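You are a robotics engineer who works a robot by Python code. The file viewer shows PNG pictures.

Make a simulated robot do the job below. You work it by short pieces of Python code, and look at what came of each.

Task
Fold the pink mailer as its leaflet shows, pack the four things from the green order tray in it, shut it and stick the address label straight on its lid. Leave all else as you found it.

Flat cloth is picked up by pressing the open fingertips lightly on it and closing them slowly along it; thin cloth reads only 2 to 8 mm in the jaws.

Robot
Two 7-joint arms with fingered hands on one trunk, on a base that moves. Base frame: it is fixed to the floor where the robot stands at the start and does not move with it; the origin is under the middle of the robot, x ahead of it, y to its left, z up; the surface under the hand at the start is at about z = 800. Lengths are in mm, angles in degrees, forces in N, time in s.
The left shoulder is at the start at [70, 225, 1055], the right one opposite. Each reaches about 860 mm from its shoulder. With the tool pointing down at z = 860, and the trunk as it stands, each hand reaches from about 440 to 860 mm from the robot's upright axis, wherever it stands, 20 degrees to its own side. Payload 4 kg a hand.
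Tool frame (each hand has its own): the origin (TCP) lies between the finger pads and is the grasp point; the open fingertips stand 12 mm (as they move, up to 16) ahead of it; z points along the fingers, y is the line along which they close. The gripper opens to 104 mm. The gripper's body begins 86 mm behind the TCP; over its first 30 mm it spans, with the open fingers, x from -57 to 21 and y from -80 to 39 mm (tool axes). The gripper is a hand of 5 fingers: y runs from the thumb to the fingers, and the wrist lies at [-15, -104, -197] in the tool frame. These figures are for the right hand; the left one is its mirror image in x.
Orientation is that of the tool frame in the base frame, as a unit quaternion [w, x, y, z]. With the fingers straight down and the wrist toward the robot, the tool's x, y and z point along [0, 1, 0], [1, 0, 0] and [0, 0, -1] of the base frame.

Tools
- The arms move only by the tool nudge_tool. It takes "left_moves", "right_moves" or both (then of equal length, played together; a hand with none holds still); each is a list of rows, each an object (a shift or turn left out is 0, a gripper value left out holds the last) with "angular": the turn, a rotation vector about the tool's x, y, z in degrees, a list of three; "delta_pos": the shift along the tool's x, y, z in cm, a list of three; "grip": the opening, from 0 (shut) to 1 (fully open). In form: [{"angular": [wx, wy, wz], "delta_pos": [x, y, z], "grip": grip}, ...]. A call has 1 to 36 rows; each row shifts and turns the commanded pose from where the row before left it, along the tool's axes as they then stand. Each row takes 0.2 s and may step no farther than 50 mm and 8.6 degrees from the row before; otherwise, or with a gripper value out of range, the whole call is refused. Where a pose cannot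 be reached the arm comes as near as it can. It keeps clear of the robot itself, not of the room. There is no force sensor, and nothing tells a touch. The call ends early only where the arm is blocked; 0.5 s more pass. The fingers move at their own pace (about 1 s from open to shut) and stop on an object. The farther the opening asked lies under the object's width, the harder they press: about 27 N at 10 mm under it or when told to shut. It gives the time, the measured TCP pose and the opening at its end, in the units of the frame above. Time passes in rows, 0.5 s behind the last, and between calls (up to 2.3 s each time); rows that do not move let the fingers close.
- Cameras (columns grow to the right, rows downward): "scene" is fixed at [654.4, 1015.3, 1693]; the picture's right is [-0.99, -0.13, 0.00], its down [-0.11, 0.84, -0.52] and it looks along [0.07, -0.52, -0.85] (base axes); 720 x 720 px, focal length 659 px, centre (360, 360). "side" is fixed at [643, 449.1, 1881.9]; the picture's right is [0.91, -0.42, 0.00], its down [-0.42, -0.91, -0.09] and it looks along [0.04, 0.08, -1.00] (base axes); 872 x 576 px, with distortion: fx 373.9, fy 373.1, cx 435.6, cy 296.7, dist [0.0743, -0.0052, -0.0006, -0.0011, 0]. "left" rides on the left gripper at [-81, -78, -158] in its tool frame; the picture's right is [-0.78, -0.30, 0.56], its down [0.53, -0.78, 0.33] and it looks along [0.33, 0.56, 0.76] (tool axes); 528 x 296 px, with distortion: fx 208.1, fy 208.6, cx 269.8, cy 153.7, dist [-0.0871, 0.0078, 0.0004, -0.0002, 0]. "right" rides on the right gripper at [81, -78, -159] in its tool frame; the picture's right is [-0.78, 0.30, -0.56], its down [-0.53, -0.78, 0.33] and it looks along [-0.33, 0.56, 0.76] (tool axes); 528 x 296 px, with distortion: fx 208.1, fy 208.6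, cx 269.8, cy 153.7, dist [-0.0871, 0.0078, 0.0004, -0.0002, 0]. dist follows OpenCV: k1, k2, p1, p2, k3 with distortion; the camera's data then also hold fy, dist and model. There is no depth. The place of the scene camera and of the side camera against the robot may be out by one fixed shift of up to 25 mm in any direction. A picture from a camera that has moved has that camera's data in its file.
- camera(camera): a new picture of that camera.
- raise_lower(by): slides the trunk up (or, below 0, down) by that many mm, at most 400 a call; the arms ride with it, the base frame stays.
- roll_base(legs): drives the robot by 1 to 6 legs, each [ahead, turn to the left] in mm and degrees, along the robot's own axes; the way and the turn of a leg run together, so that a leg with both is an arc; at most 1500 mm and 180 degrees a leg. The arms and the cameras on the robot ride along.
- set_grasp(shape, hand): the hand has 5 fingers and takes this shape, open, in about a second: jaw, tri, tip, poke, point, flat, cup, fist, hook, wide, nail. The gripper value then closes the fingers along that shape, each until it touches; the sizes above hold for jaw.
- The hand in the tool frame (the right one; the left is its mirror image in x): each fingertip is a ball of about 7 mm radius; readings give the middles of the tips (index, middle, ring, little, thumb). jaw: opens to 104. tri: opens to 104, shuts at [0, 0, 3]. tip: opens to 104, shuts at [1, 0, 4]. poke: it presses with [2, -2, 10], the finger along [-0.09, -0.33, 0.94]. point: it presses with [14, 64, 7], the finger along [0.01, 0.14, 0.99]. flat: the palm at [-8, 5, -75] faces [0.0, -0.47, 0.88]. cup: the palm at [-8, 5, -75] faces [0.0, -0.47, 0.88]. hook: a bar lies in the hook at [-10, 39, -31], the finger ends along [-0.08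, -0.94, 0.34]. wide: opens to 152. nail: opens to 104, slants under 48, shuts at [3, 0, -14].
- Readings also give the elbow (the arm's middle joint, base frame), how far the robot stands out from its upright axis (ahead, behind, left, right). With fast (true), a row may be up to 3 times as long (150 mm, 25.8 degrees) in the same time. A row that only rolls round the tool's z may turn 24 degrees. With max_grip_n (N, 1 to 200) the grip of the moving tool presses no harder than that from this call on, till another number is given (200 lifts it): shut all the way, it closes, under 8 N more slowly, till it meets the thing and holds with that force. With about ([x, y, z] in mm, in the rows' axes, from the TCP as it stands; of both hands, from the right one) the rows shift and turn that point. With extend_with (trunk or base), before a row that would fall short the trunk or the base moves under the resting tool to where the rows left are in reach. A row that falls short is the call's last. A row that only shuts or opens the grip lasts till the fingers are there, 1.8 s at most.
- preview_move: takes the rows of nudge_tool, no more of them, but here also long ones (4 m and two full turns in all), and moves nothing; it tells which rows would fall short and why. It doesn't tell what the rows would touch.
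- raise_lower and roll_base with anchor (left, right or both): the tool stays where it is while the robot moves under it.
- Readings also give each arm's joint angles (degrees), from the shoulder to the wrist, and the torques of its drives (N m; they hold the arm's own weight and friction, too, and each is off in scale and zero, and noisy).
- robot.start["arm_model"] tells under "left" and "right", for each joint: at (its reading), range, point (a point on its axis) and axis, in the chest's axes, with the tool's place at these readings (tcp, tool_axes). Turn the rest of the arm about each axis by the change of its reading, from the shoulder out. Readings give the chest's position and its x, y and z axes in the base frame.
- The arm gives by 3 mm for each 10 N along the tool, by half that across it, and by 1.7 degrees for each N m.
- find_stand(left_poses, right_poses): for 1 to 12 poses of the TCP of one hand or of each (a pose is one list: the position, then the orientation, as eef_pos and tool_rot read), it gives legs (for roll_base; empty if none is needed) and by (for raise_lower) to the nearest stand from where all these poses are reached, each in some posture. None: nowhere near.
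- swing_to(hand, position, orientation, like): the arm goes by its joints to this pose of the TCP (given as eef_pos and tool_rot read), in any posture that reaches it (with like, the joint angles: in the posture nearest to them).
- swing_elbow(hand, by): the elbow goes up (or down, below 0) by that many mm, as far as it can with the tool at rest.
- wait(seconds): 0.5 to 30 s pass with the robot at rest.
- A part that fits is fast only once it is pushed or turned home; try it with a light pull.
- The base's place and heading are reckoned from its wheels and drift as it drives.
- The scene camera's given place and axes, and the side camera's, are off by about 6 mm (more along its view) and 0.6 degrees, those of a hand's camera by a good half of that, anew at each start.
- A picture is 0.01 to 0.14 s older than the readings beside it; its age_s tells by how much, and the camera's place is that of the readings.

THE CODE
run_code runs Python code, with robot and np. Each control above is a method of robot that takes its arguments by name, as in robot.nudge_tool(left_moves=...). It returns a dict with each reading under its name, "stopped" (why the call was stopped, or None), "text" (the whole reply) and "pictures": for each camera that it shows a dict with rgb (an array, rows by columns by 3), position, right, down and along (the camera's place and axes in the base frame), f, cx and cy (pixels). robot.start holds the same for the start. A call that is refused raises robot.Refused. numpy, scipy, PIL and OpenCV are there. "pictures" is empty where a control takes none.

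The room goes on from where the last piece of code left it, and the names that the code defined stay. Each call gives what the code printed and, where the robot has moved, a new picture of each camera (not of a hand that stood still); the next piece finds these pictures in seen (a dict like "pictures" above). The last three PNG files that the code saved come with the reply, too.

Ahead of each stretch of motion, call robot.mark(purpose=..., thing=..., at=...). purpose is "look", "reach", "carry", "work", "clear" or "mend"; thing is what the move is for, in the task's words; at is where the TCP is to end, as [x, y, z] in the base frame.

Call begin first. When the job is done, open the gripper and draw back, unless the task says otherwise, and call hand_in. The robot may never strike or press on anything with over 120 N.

Request:
begin()

```text
The code runs in /workdir/runs/start0.
time: 0.0
left_eef_pos: [428.8, 426.6, 984.8]
left_tool_rot: [0.0, 0.707, 0.707, 0.0]
left_gripper_width: 103.3
left_shape: jaw
left_fingertips: [[-5.9, 57.8, 3.0], [11.5, 58.7, 3.9], [27.7, 59.9, -0.1], [43.1, 57.1, -18.0], [0.3, -58.7, 1.7]]
left_joint angles: [14.6, 75.7, 21.7, 119.5, 77.8, -95.3, 23.6]
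left_joint torques: [10.26, 16.34, 7.29, 0.6, -0.58, 0.75, -0.12]
left_elbow: [112.2, 545.4, 985.7]
right_eef_pos: [600.1, -10.9, 986.6]
right_tool_rot: [-0.001, 0.707, 0.707, 0.0]
right_gripper_width: 103.1
right_shape: jaw
right_fingertips: [[6.3, 58.3, 3.1], [-10.8, 59.7, 3.9], [-28.4, 58.8, -0.2], [-42.4, 56.3, -19.2], [-1.2, -59.2, 1.6]]
right_joint angles: [93.6, 16.5, -72.1, 88.4, -122.2, 95.4, -114.8]
right_joint torques: [18.5, 0.07, 7.34, -0.36, -0.88, -0.17, 0.24]
right_elbow: [389.8, -298.7, 1081.8]
trunk travel left (down, up): [-550.0, 390.0]
robot x, y, heading: [-1.5, -1.9, 0.1]
stands out: [676.0, 270.0, 619.0, 372.0]
chest position: [0.6, 1.4, 1055.8]
chest axes: [[1.0, 0.0, -0.0002], [0.0, 1.0, -0.0002], [0.0002, 0.0002, 1.0]]
at 0 s; pictures: scene, right, left, side
```

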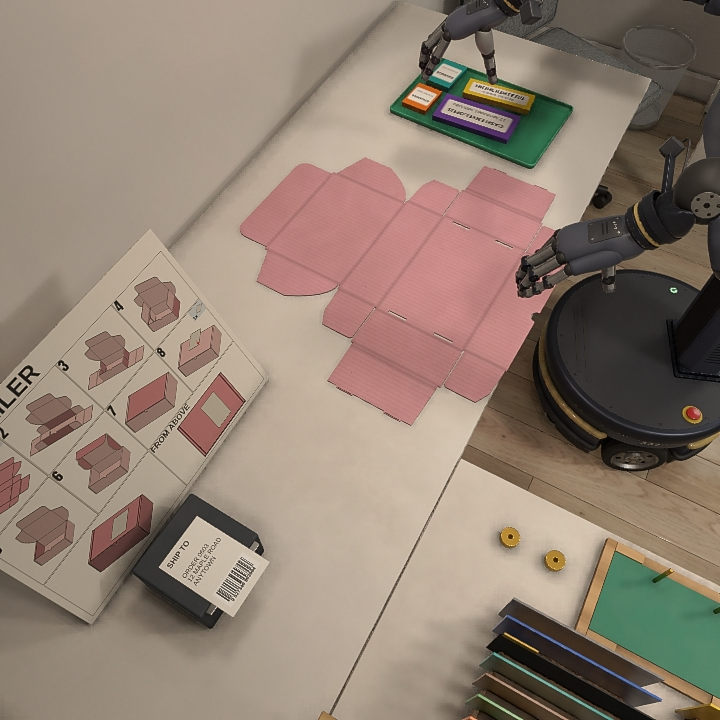

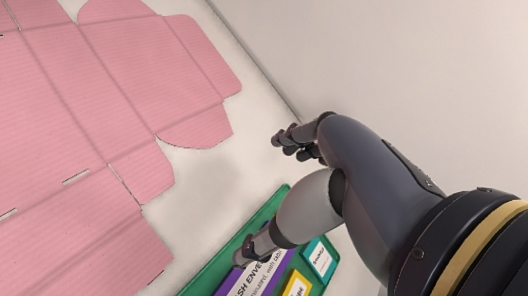

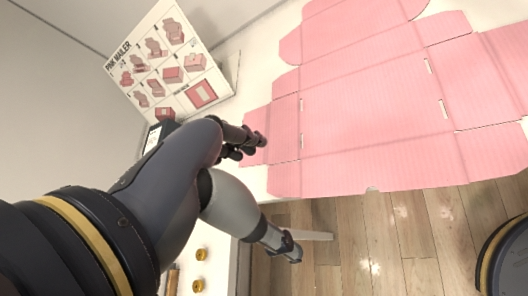

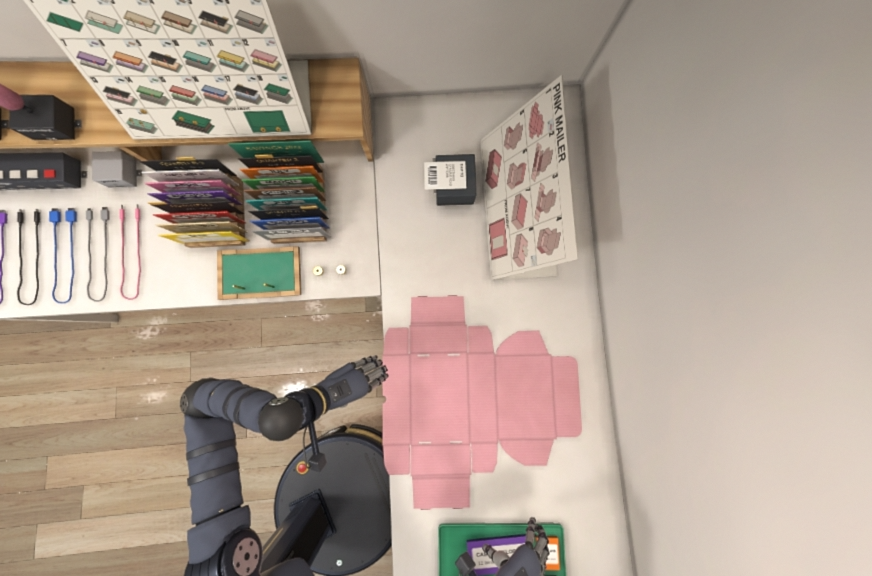

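```python
from PIL import Image
import cv2, json
S=robot.start
print(S.keys())
for k,v in S['pictures'].items():
    print(k,{a:(b if a!='rgb' else b.shape) for a,b in v.items()})
print(S['arm_model'])
def crop(img,box,sc,name):
    im=Image.fromarray(img).crop(box)
    im=im.resize((int(im.width*sc),int(im.height*sc)),Image.LANCZOS); im.save(name)
P=S['pictures']
crop(P['scene']['rgb'],(0,220,290,640),3.5,'a.png')
crop(P['side']['rgb'],(410,60,600,290),6,'b.png')
crop(P['left']['rgb'],(90,0,250,170),7,'c.png')
```

```text
dict_keys(['stopped', 'text', 'time', 'left_eef_pos', 'left_tool_rot', 'left_gripper_width', 'left_shape', 'left_fingertips', 'left_joint angles', 'left_joint torques', 'left_elbow', 'right_eef_pos', 'right_tool_rot', 'right_gripper_width', 'right_shape', 'right_fingertips', 'right_joint angles', 'right_joint torques', 'right_elbow', 'trunk travel left (down, up)', 'robot x, y, heading', 'stands out', 'chest position', 'chest axes', 'pictures', 'arm_model'])
scene {'position': array([ 654.4, 1015.3, 1693. ]), 'right': array([-0.9917, -0.1286,  0.    ]), 'down': array([-0.1095,  0.8444, -0.5244]), 'along': array([ 0.0674, -0.5201, -0.8515]), 'f': 659.4, 'cx': 360.0, 'cy': 360.0, 'age_s': 0.105, 'rgb': (720, 720, 3)}
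right {'position': array([ 523.2,   69. , 1144.3]), 'right': array([ 0.2947, -0.7766,  0.5568]), 'down': array([-0.7771, -0.5339, -0.3332]), 'along': array([ 0.556 , -0.3345, -0.7609]), 'f': 208.1, 'cx': 269.8, 'cy': 153.7, 'fy': 208.6, 'dist': array([-0.0871,  0.0078,  0.0004, -0.0002,  0.    ]), 'model': 'radial', 'age_s': 0.049, 'rgb': (296, 528, 3)}
left {'position': array([ 352.1,  344.7, 1144.3]), 'right': array([-0.2966, -0.7764, -0.556 ]), 'down': array([-0.777 ,  0.5347, -0.3322]), 'along': array([ 0.5553,  0.3335, -0.7618]), 'f': 208.1, 'cx': 269.8, 'cy': 153.7, 'fy': 208.6, 'dist': array([-0.0871,  0.0078,  0.0004, -0.0002,  0.    ]), 'model': 'radial', 'age_s': 0.043, 'rgb': (296, 528, 3)}
side {'position': array([ 643. ,  449.1, 1881.9]), 'right': array([ 0.9087, -0.4175,  0.    ]), 'down': array([-0.4159, -0.9053, -0.0863]), 'along': array([ 0.036 ,  0.0784, -0.9963]), 'f': 373.9, 'cx': 435.6, 'cy': 296.7, 'fy': 373.1, 'dist': array([ 0.0743, -0.0052, -0.0006, -0.0011,  0.    ]), 'model': 'radial', 'age_s': 0.106, 'rgb': (576, 872, 3)}
{'left': {'at': [14.6, 75.71, 21.67, 119.53, 77.82, -95.29, 23.58], 'range': [[-66.0, 170.0], [-23.0, 147.0], [-147.0, 147.0], [2.0, 144.0], [-164.0, 164.0], [-115.0, 115.0], [-172.0, 172.0]], 'point': [[69.8, 154.8, 0.1], [69.8, 224.8, 0.1], [76.0, 320.8, -23.5], [106.6, 546.4, -67.0], [182.4, 524.7, -3.6], [324.3, 440.7, 127.7], [357.4, 440.7, 83.7]], 'axis': [[0.0, -1.0, -0.0002], [0.9677, 0.0, 0.2522], [-0.0623, -0.9691, 0.2386], [0.5846, -0.2292, -0.7783], [-0.6732, 0.3984, -0.6229], [-0.3194, -0.9165, -0.241], [-0.602, -0.0002, 0.7985]], 'slides': [False, False, False, False, False, False, False], 'tcp': [428.8, 425.7, -69.6], 'tool_axes': [[-0.0001, 1.0, 0.0002], [1.0, 0.0001, 0.0002], [0.0002, 0.0002, -1.0]]}, 'right':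 {'at': [93.63, 16.48, -72.07, 88.38, -122.19, 95.37, -114.77], 'range': [[-66.0, 170.0], [-23.0, 147.0], [-147.0, 147.0], [2.0, 144.0], [-164.0, 164.0], [-115.0, 115.0], [-172.0, 172.0]], 'point': [[69.8, -155.2, 0.0], [69.8, -225.2, 0.0], [164.6, -253.3, 6.1], [390.6, -300.6, 26.6], [437.1, -217.1, 60.0], [495.5, -26.6, 128.7], [528.6, -26.6, 84.8]], 'axis': [[0.0, -1.0, -0.0002], [0.0634, 0.0002, -0.998], [0.957, -0.2838, 0.0608], [-0.1475, -0.2954, 0.9439], [0.2769, 0.9039, 0.3262], [-0.725, 0.4193, -0.5464], [0.602, 0.0002, -0.7985]], 'slides': [False, False, False, False, False, False, False], 'tcp': [599.9, -11.5, -68.5], 'tool_axes': [[0.0001, 1.0, 0.0003], [1.0, -0.0001, 0.0002], [0.0002, 0.0003, -1.0]]}}
at 0 s; pictures: a.png, b.png, c.png
```

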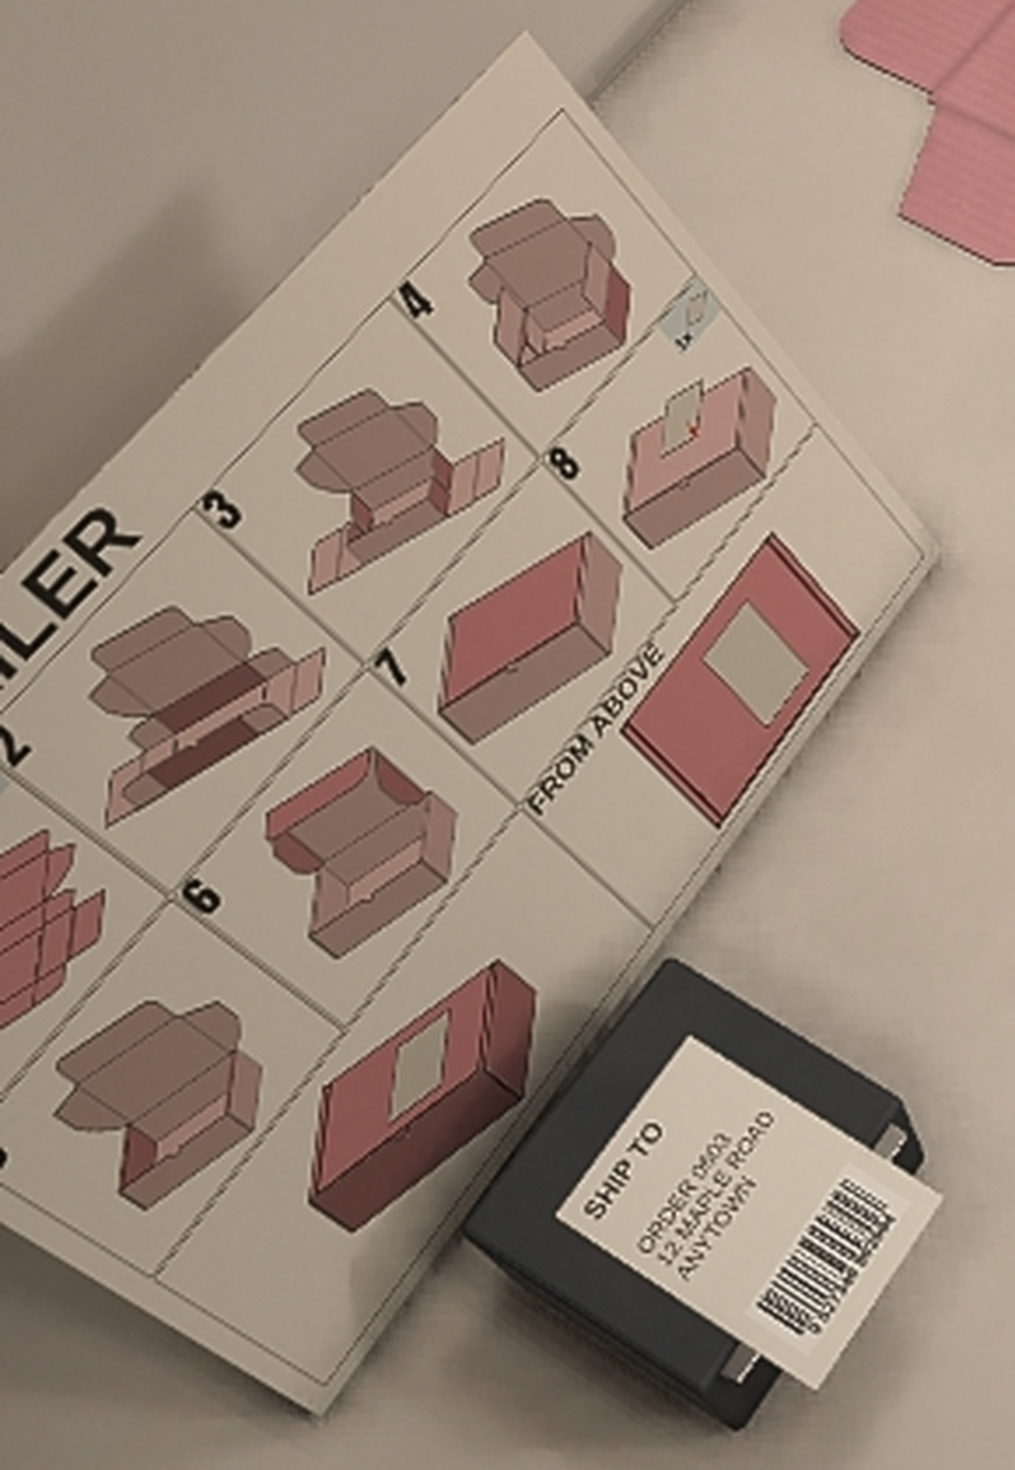

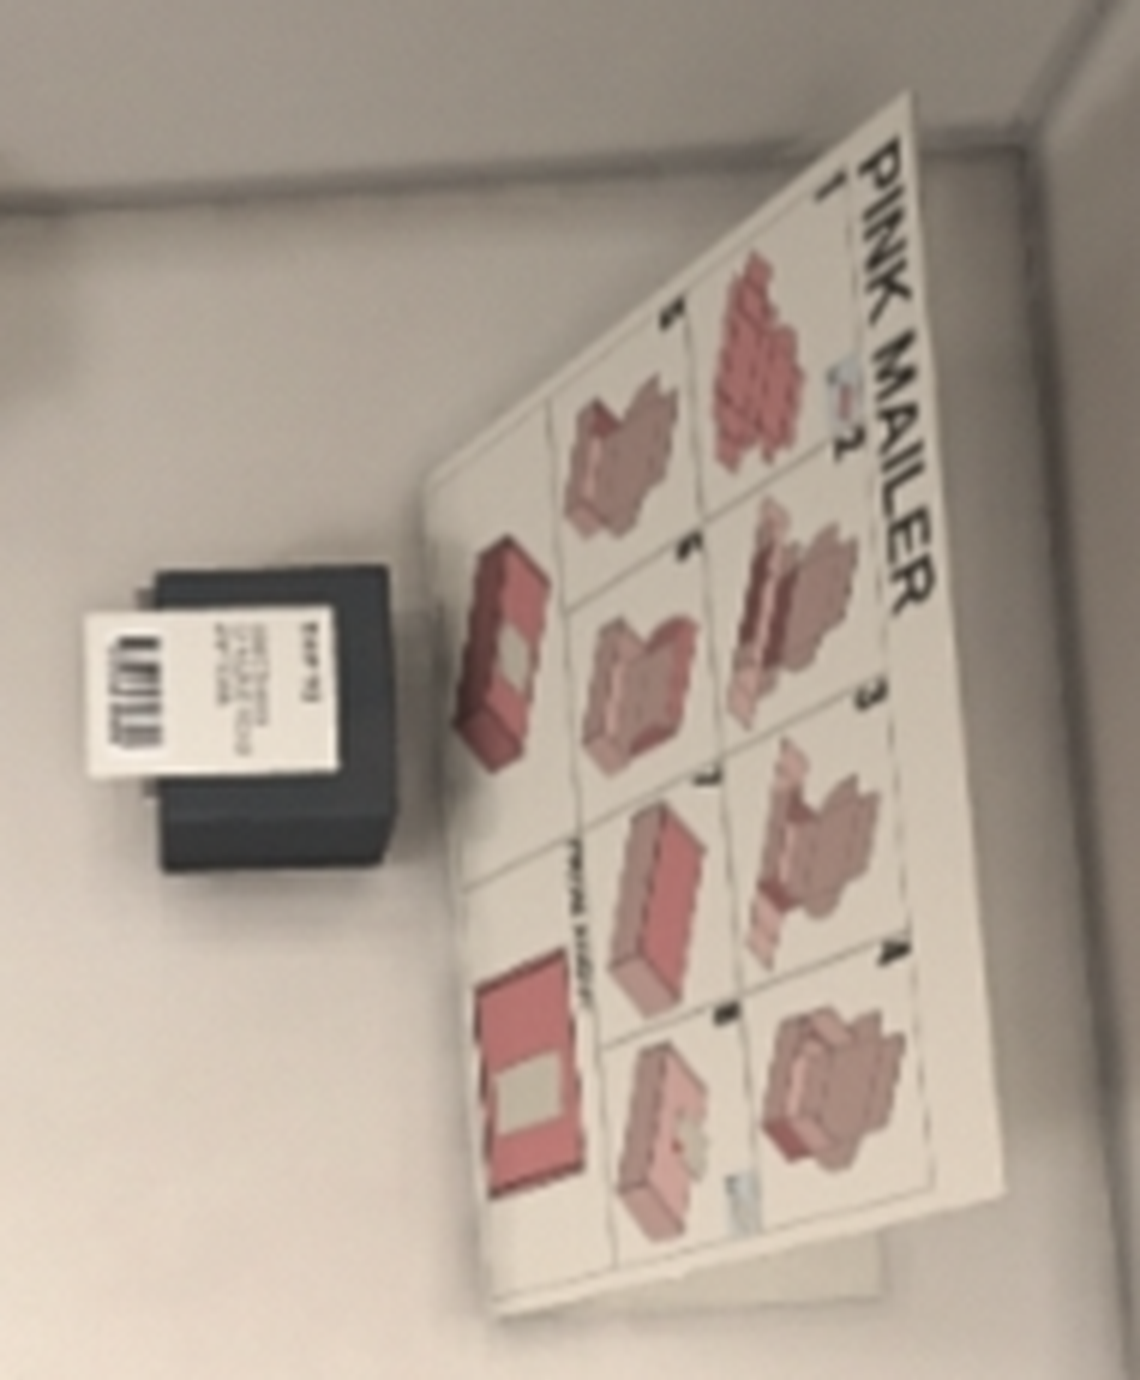

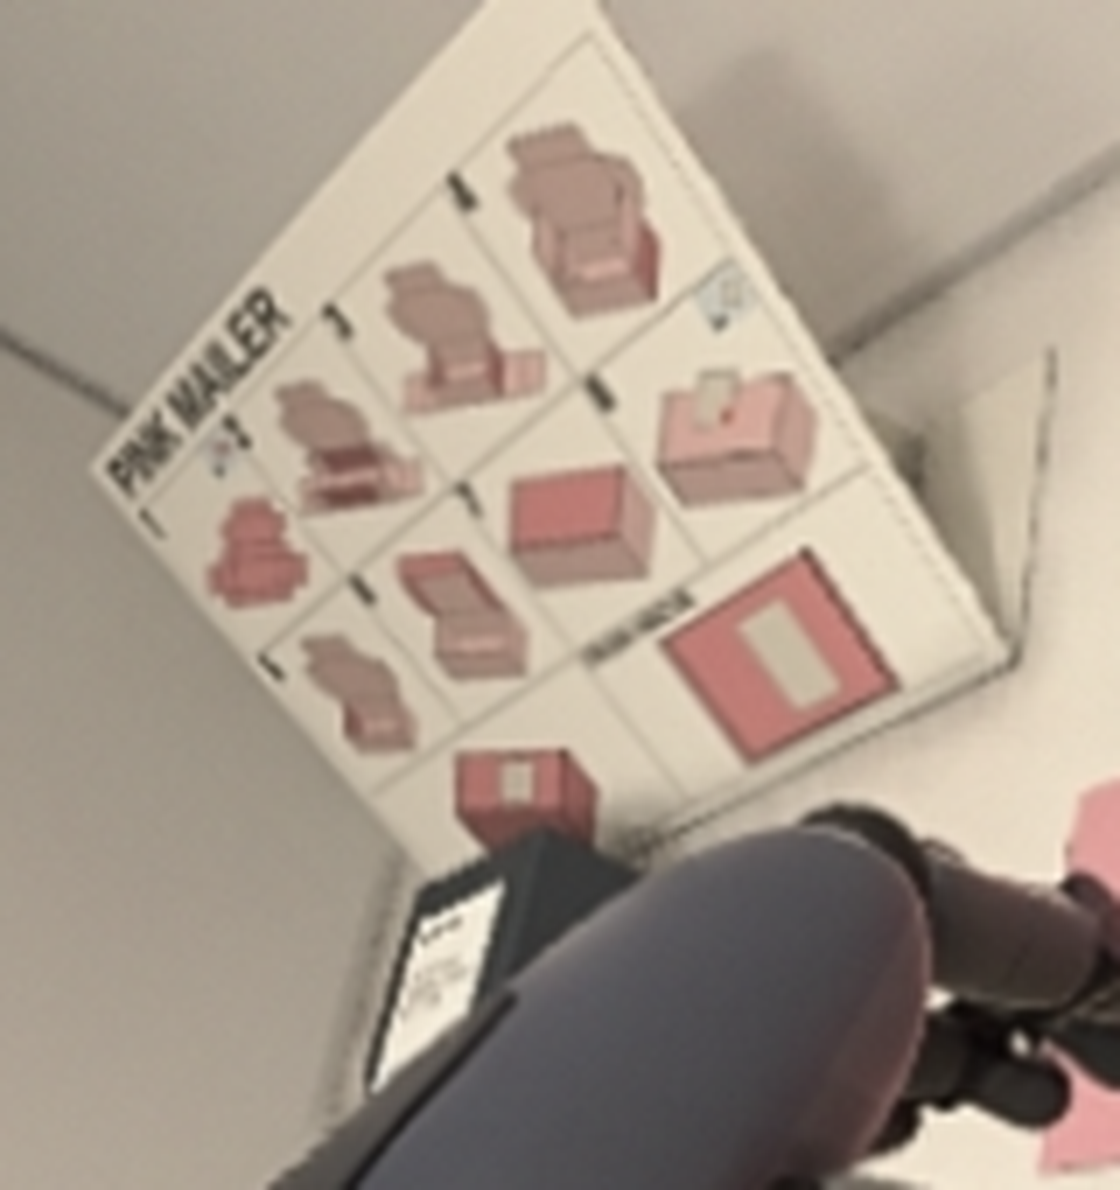

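```python
from scipy.spatial.transform import Rotation as Rot
def cam_R(c): return np.array([c['right'],c['down'],c['along']],float)
def proj(c,P):
    P=np.asarray(P,float); X=(P-c['position'])@cam_R(c).T
    x=X[...,0]/X[...,2]; y=X[...,1]/X[...,2]
    if 'dist' in c:
        k1,k2,p1,p2,k3=c['dist']; r2=x*x+y*y; s=1+k1*r2+k2*r2**2+k3*r2**3
        x,y=x*s+2*p1*x*y+p2*(r2+2*x*x), y*s+p1*(r2+2*y*y)+2*p2*x*y
    return np.stack([c['cx']+c['f']*x, c['cy']+c.get('fy',c['f'])*y],-1)
def ray(c,uv):
    uv=np.asarray(uv,float)
    if 'dist' in c:
        K=np.array([[c['f'],0,c['cx']],[0,c.get('fy',c['f']),c['cy']],[0,0,1]])
        xy=cv2.undistortPointsIter(uv.reshape(-1,1,2),K,np.array(c['dist']),None,None,(3,100,1e-9)).reshape(uv.shape)
    else: xy=(uv-[c['cx'],c['cy']])/c['f']
    d=np.concatenate([xy,np.ones(xy.shape[:-1]+(1,))],-1)@cam_R(c)
    return d/np.linalg.norm(d,axis=-1,keepdims=True)
def bp(c,uv,z):
    d=ray(c,uv); t=(z-c['position'][2])/d[...,2]
    return c['position']+d*t[...,None]
def tri(*obs):
    A=np.zeros((3,3));b=np.zeros(3)
    for c,uv in obs:
        d=ray(c,uv);M=np.eye(3)-np.outer(d,d);A+=M;b+=M@c['position']
    X=np.linalg.solve(A,b)
    return X,[np.round(proj(c,X)-uv,1) for c,uv in obs]
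def ortho(c,x0,x1,y0,y1,z,res=1.0):
    # image: up = +x, left = +y
    xs=np.arange(x1,x0,-res); ys=np.arange(y1,y0,-res)
    X,Y=np.meshgrid(xs,ys,indexing='ij')
    uv=proj(c,np.stack([X,Y,np.full_like(X,z)],-1)).astype(np.float32)
    return cv2.remap(c['rgb'],uv[...,0],uv[...,1],cv2.INTER_CUBIC)
Image.fromarray(ortho(P['scene'],200,1300,-300,1200,800,1.2)).save('a.png')
Image.fromarray(ortho(P['side'],200,1300,-300,1200,800,1.2)).save('b.png')
# leaflet rectify
src=np.float32([[-25,420],[150,229],[269,378],[92,625]])
crop(P['scene']['rgb'],(230,140,570,440),4,'c.png')
```

```text
at 0 s; pictures: a.png, b.png, c.png
```

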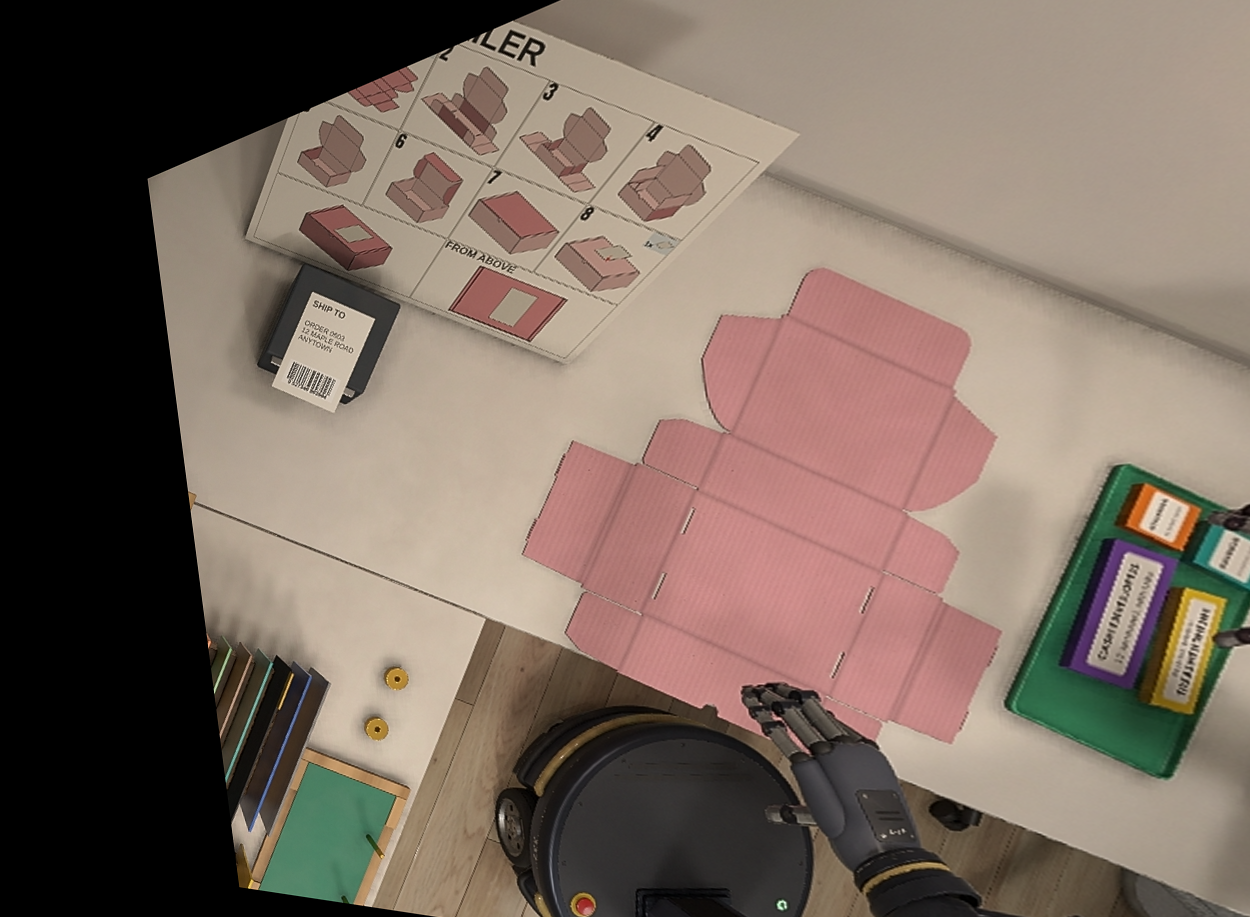

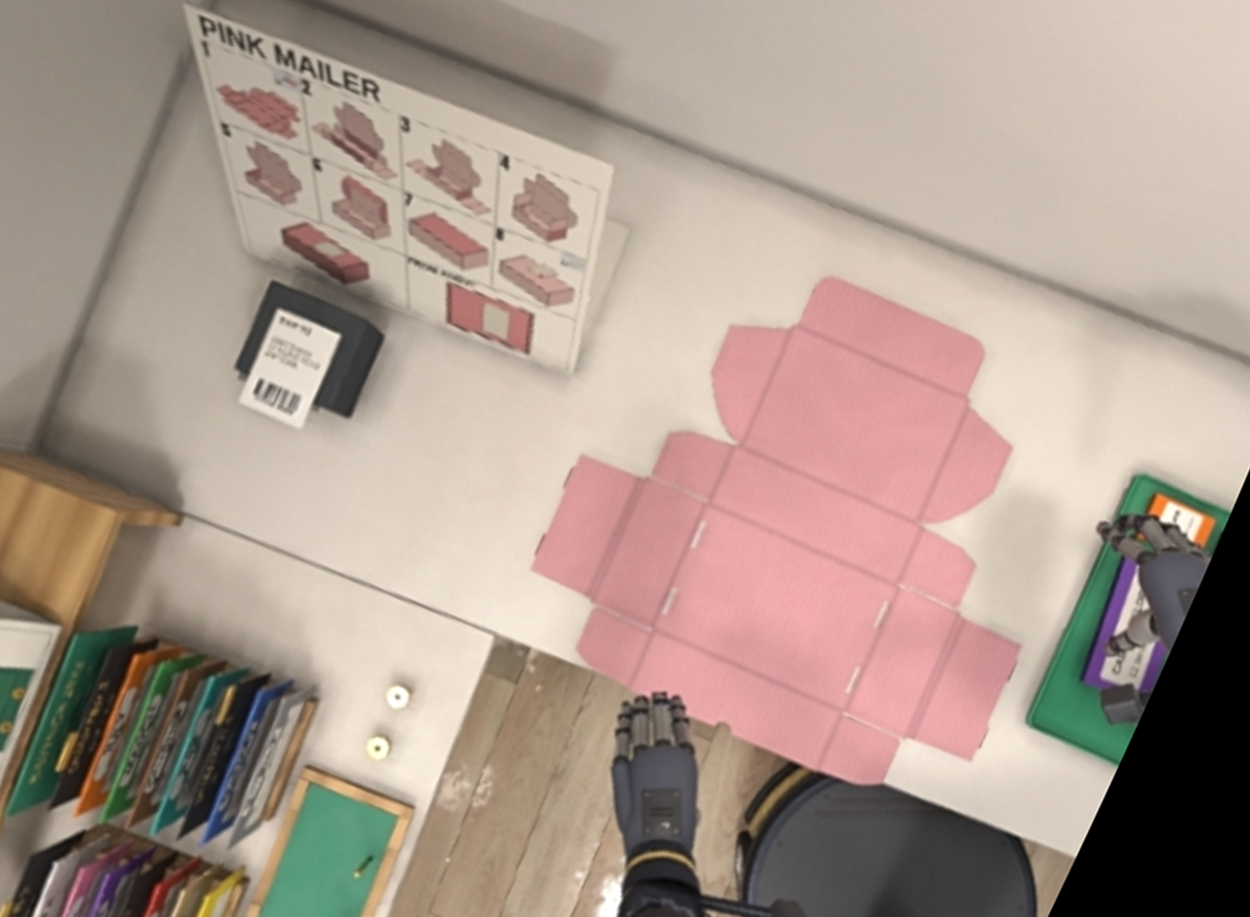

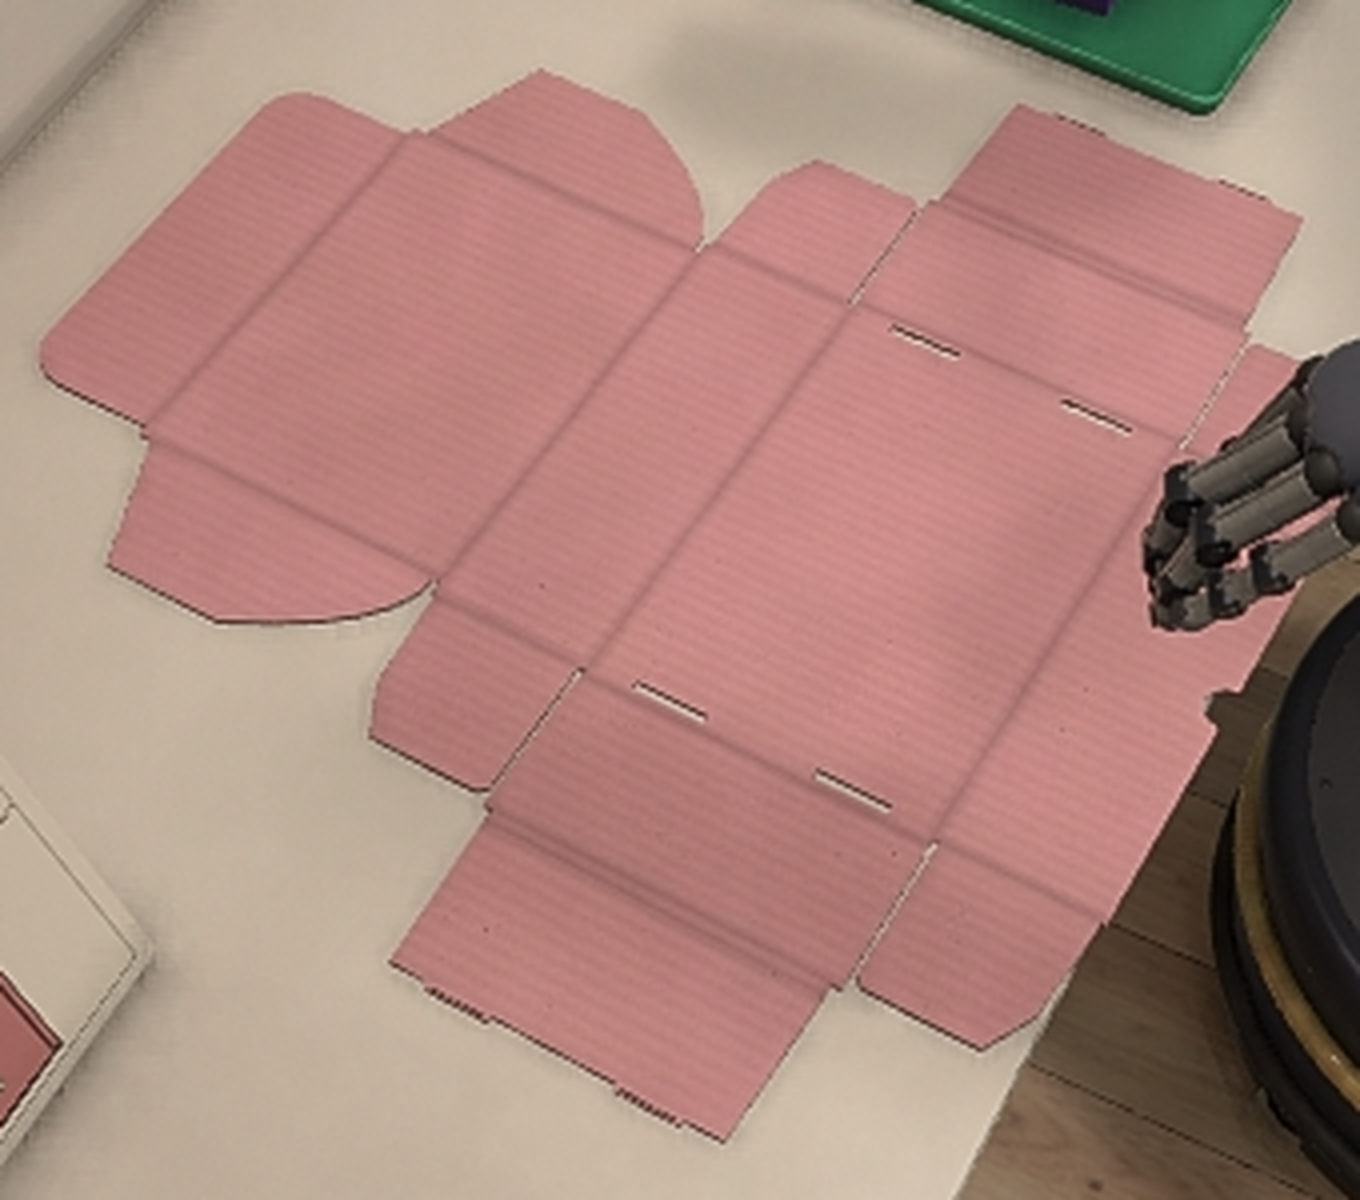

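```python
# leaflet corners via scene: tr (150,229), br (269,378), bl (92,625); tl from triangulation guess
tr,_=tri((P['scene'],[150.5,228.5]),(P['side'],[577,259.5])); br,_2=tri((P['scene'],[269,378]),(P['side'],[492.5,279.5]))
bl=bp(P['scene'],[92,625],br[2]); print(tr,br,bl,_,_2)
def plane_view(c,o,u,v,W,H):
    a,b=np.meshgrid(np.linspace(0,1,W),np.linspace(1,0,H))
    X=o+a[...,None]*u+b[...,None]*v
    uv=proj(c,X).astype(np.float32)
    return cv2.remap(c['rgb'],uv[...,0],uv[...,1],cv2.INTER_CUBIC)
ims=[robot.camera(camera='scene')['pictures']['scene'] for i in range(6)]
sc=dict(ims[0]); sc['rgb']=np.mean([i['rgb'] for i in ims],0).astype(np.uint8)
Image.fromarray(plane_view(sc,bl,br-bl,tr-br,1800,1400)).save('a.png')
Image.fromarray(ortho(P['left'],300,1100,-100,700,800,0.8)).save('b.png')
Image.fromarray(ortho(P['right'],300,1100,-300,600,800,0.8)).save('c.png')
```

```text
[ 998.06143866  459.0857644  1050.63036915] [861.31847559 512.06837959 783.58831452] [1019.49367484  905.30106711  783.58831452] [array([2.9, 0.7]), array([ 1.5, -0.9])] [array([2.8, 0.4]), array([ 1.3, -0.7])]
at 0 s; pictures: a.png, b.png, c.png
```

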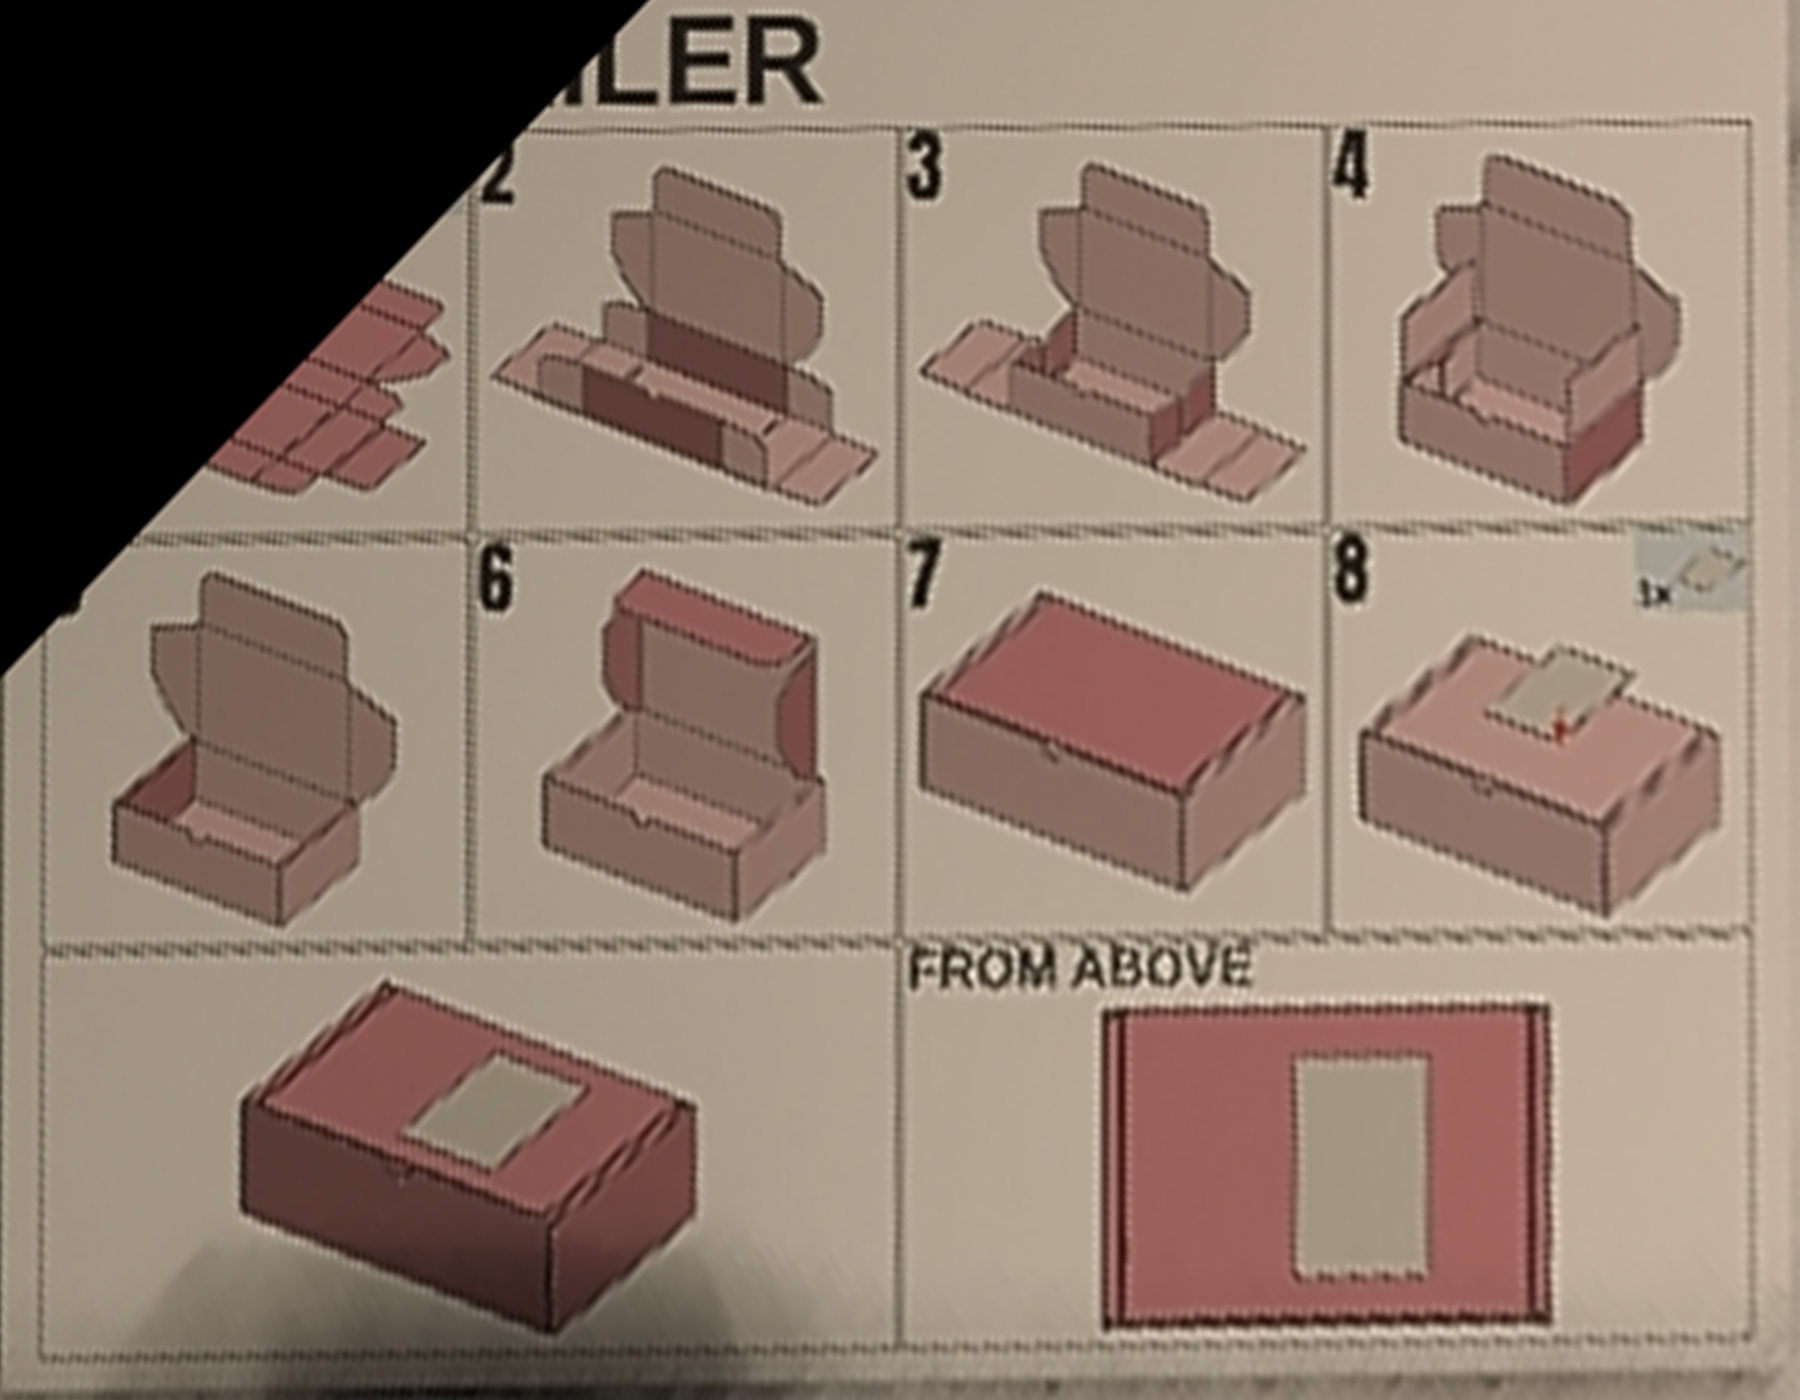

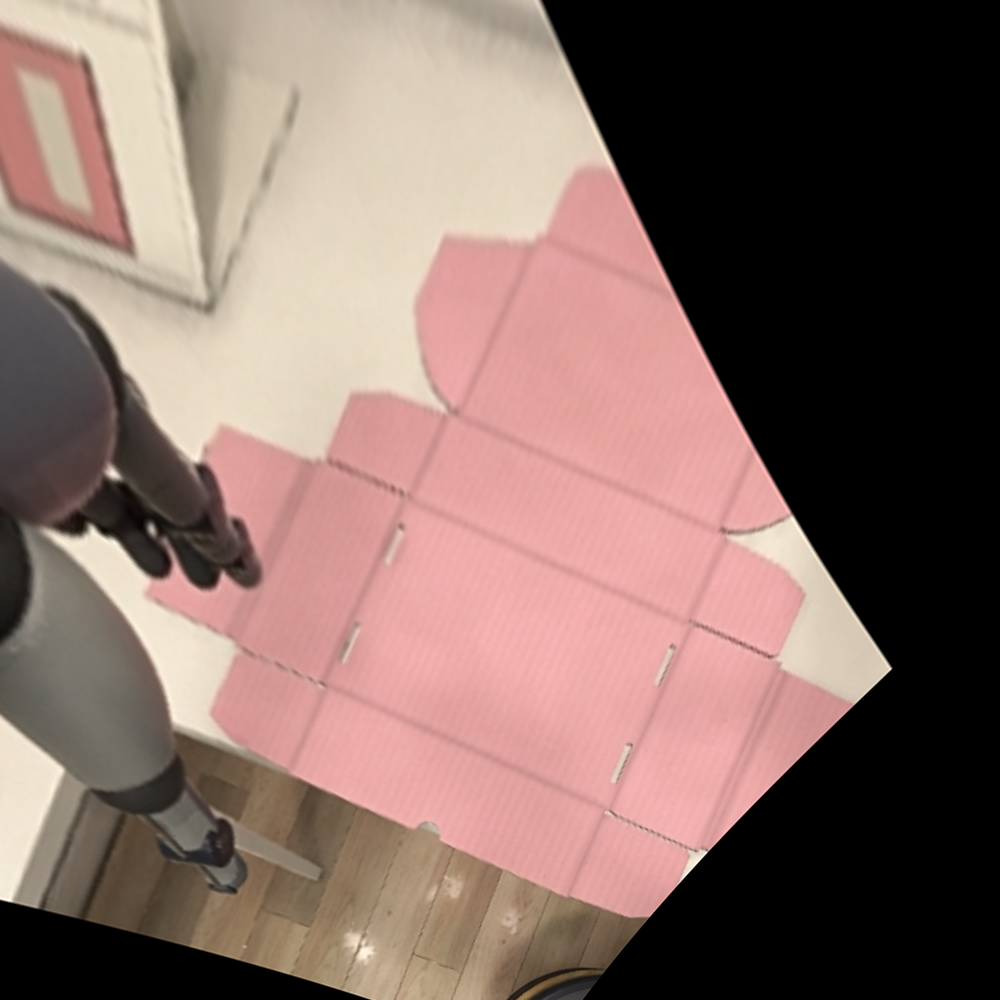

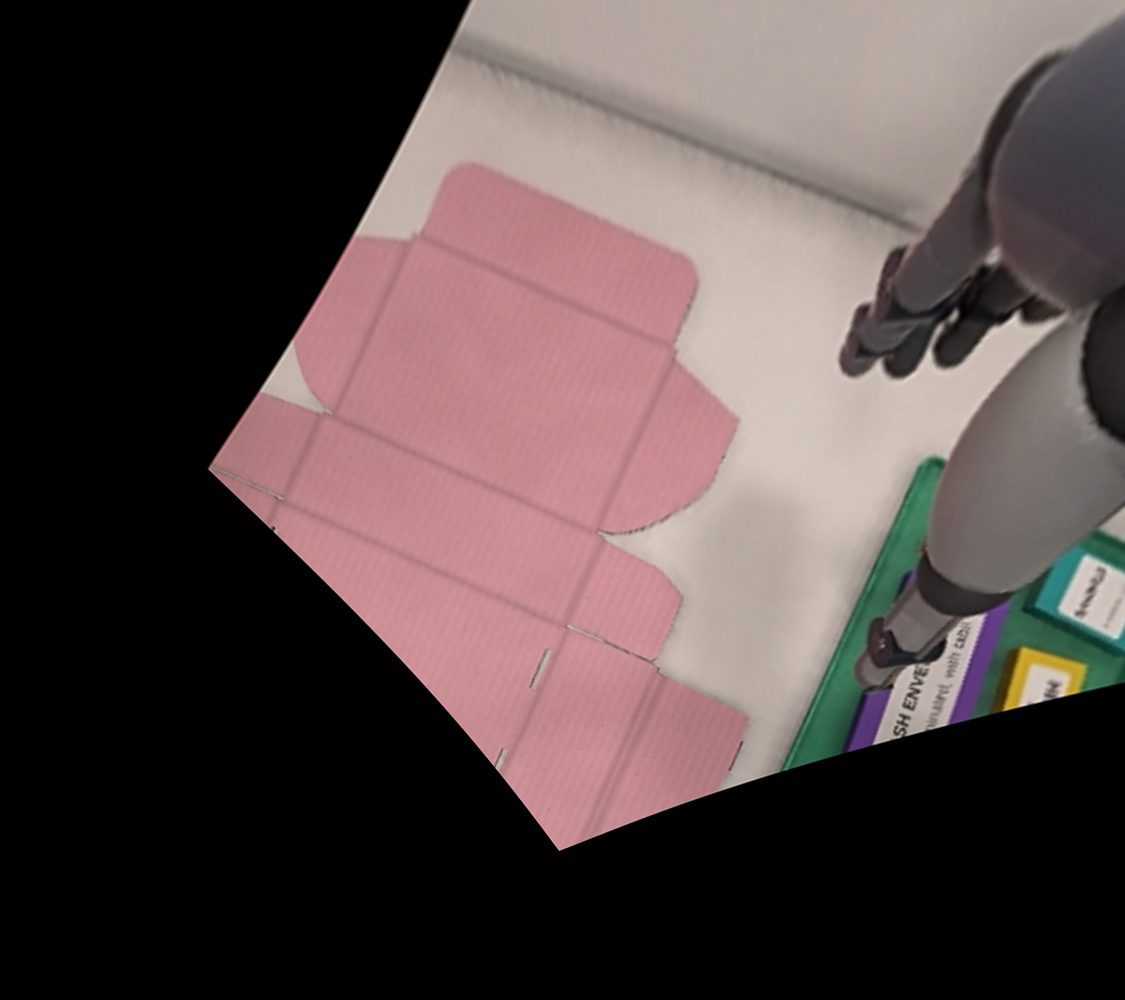

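```python
def avgpic(name,n=5):
    ims=[robot.camera(camera=name)['pictures'][name] for i in range(n)]
    c=dict(ims[-1]); c['rgb']=np.mean([i['rgb'] for i in ims],0).round().astype(np.uint8); return c
C0={k:avgpic(k) for k in ['scene','side','left','right']}
def frame2(o,ang):
    a=np.radians(ang); return np.array([o[0],o[1],0.]),np.array([[np.cos(a),-np.sin(a),0],[np.sin(a),np.cos(a),0],[0,0,1]])
def orthoF(c,F,x0,x1,y0,y1,z,res=1.0):
    xs=x1-res*np.arange(int((x1-x0)/res)); ys=y1-res*np.arange(int((y1-y0)/res))
    X,Y=np.meshgrid(xs,ys,indexing='ij')
    W=np.stack([X,Y,np.full_like(X,z)],-1)@F[1].T+F[0]
    uv=proj(c,W).astype(np.float32)
    bad=((W-c['position'])@c['along'])<=0
    uv[bad]=-10
    return cv2.remap(c['rgb'],uv[...,0],uv[...,1],cv2.INTER_CUBIC)
F0=frame2([578,292],-23)
O={k:orthoF(C0[k],F0,-200,450,-350,350,800,0.5) for k in C0}
Image.fromarray(O['scene']).save('a.png');Image.fromarray(O['left']).save('b.png');Image.fromarray(O['side']).save('c.png')
```

```text
at 0 s; pictures: a.png, b.png, c.png
```

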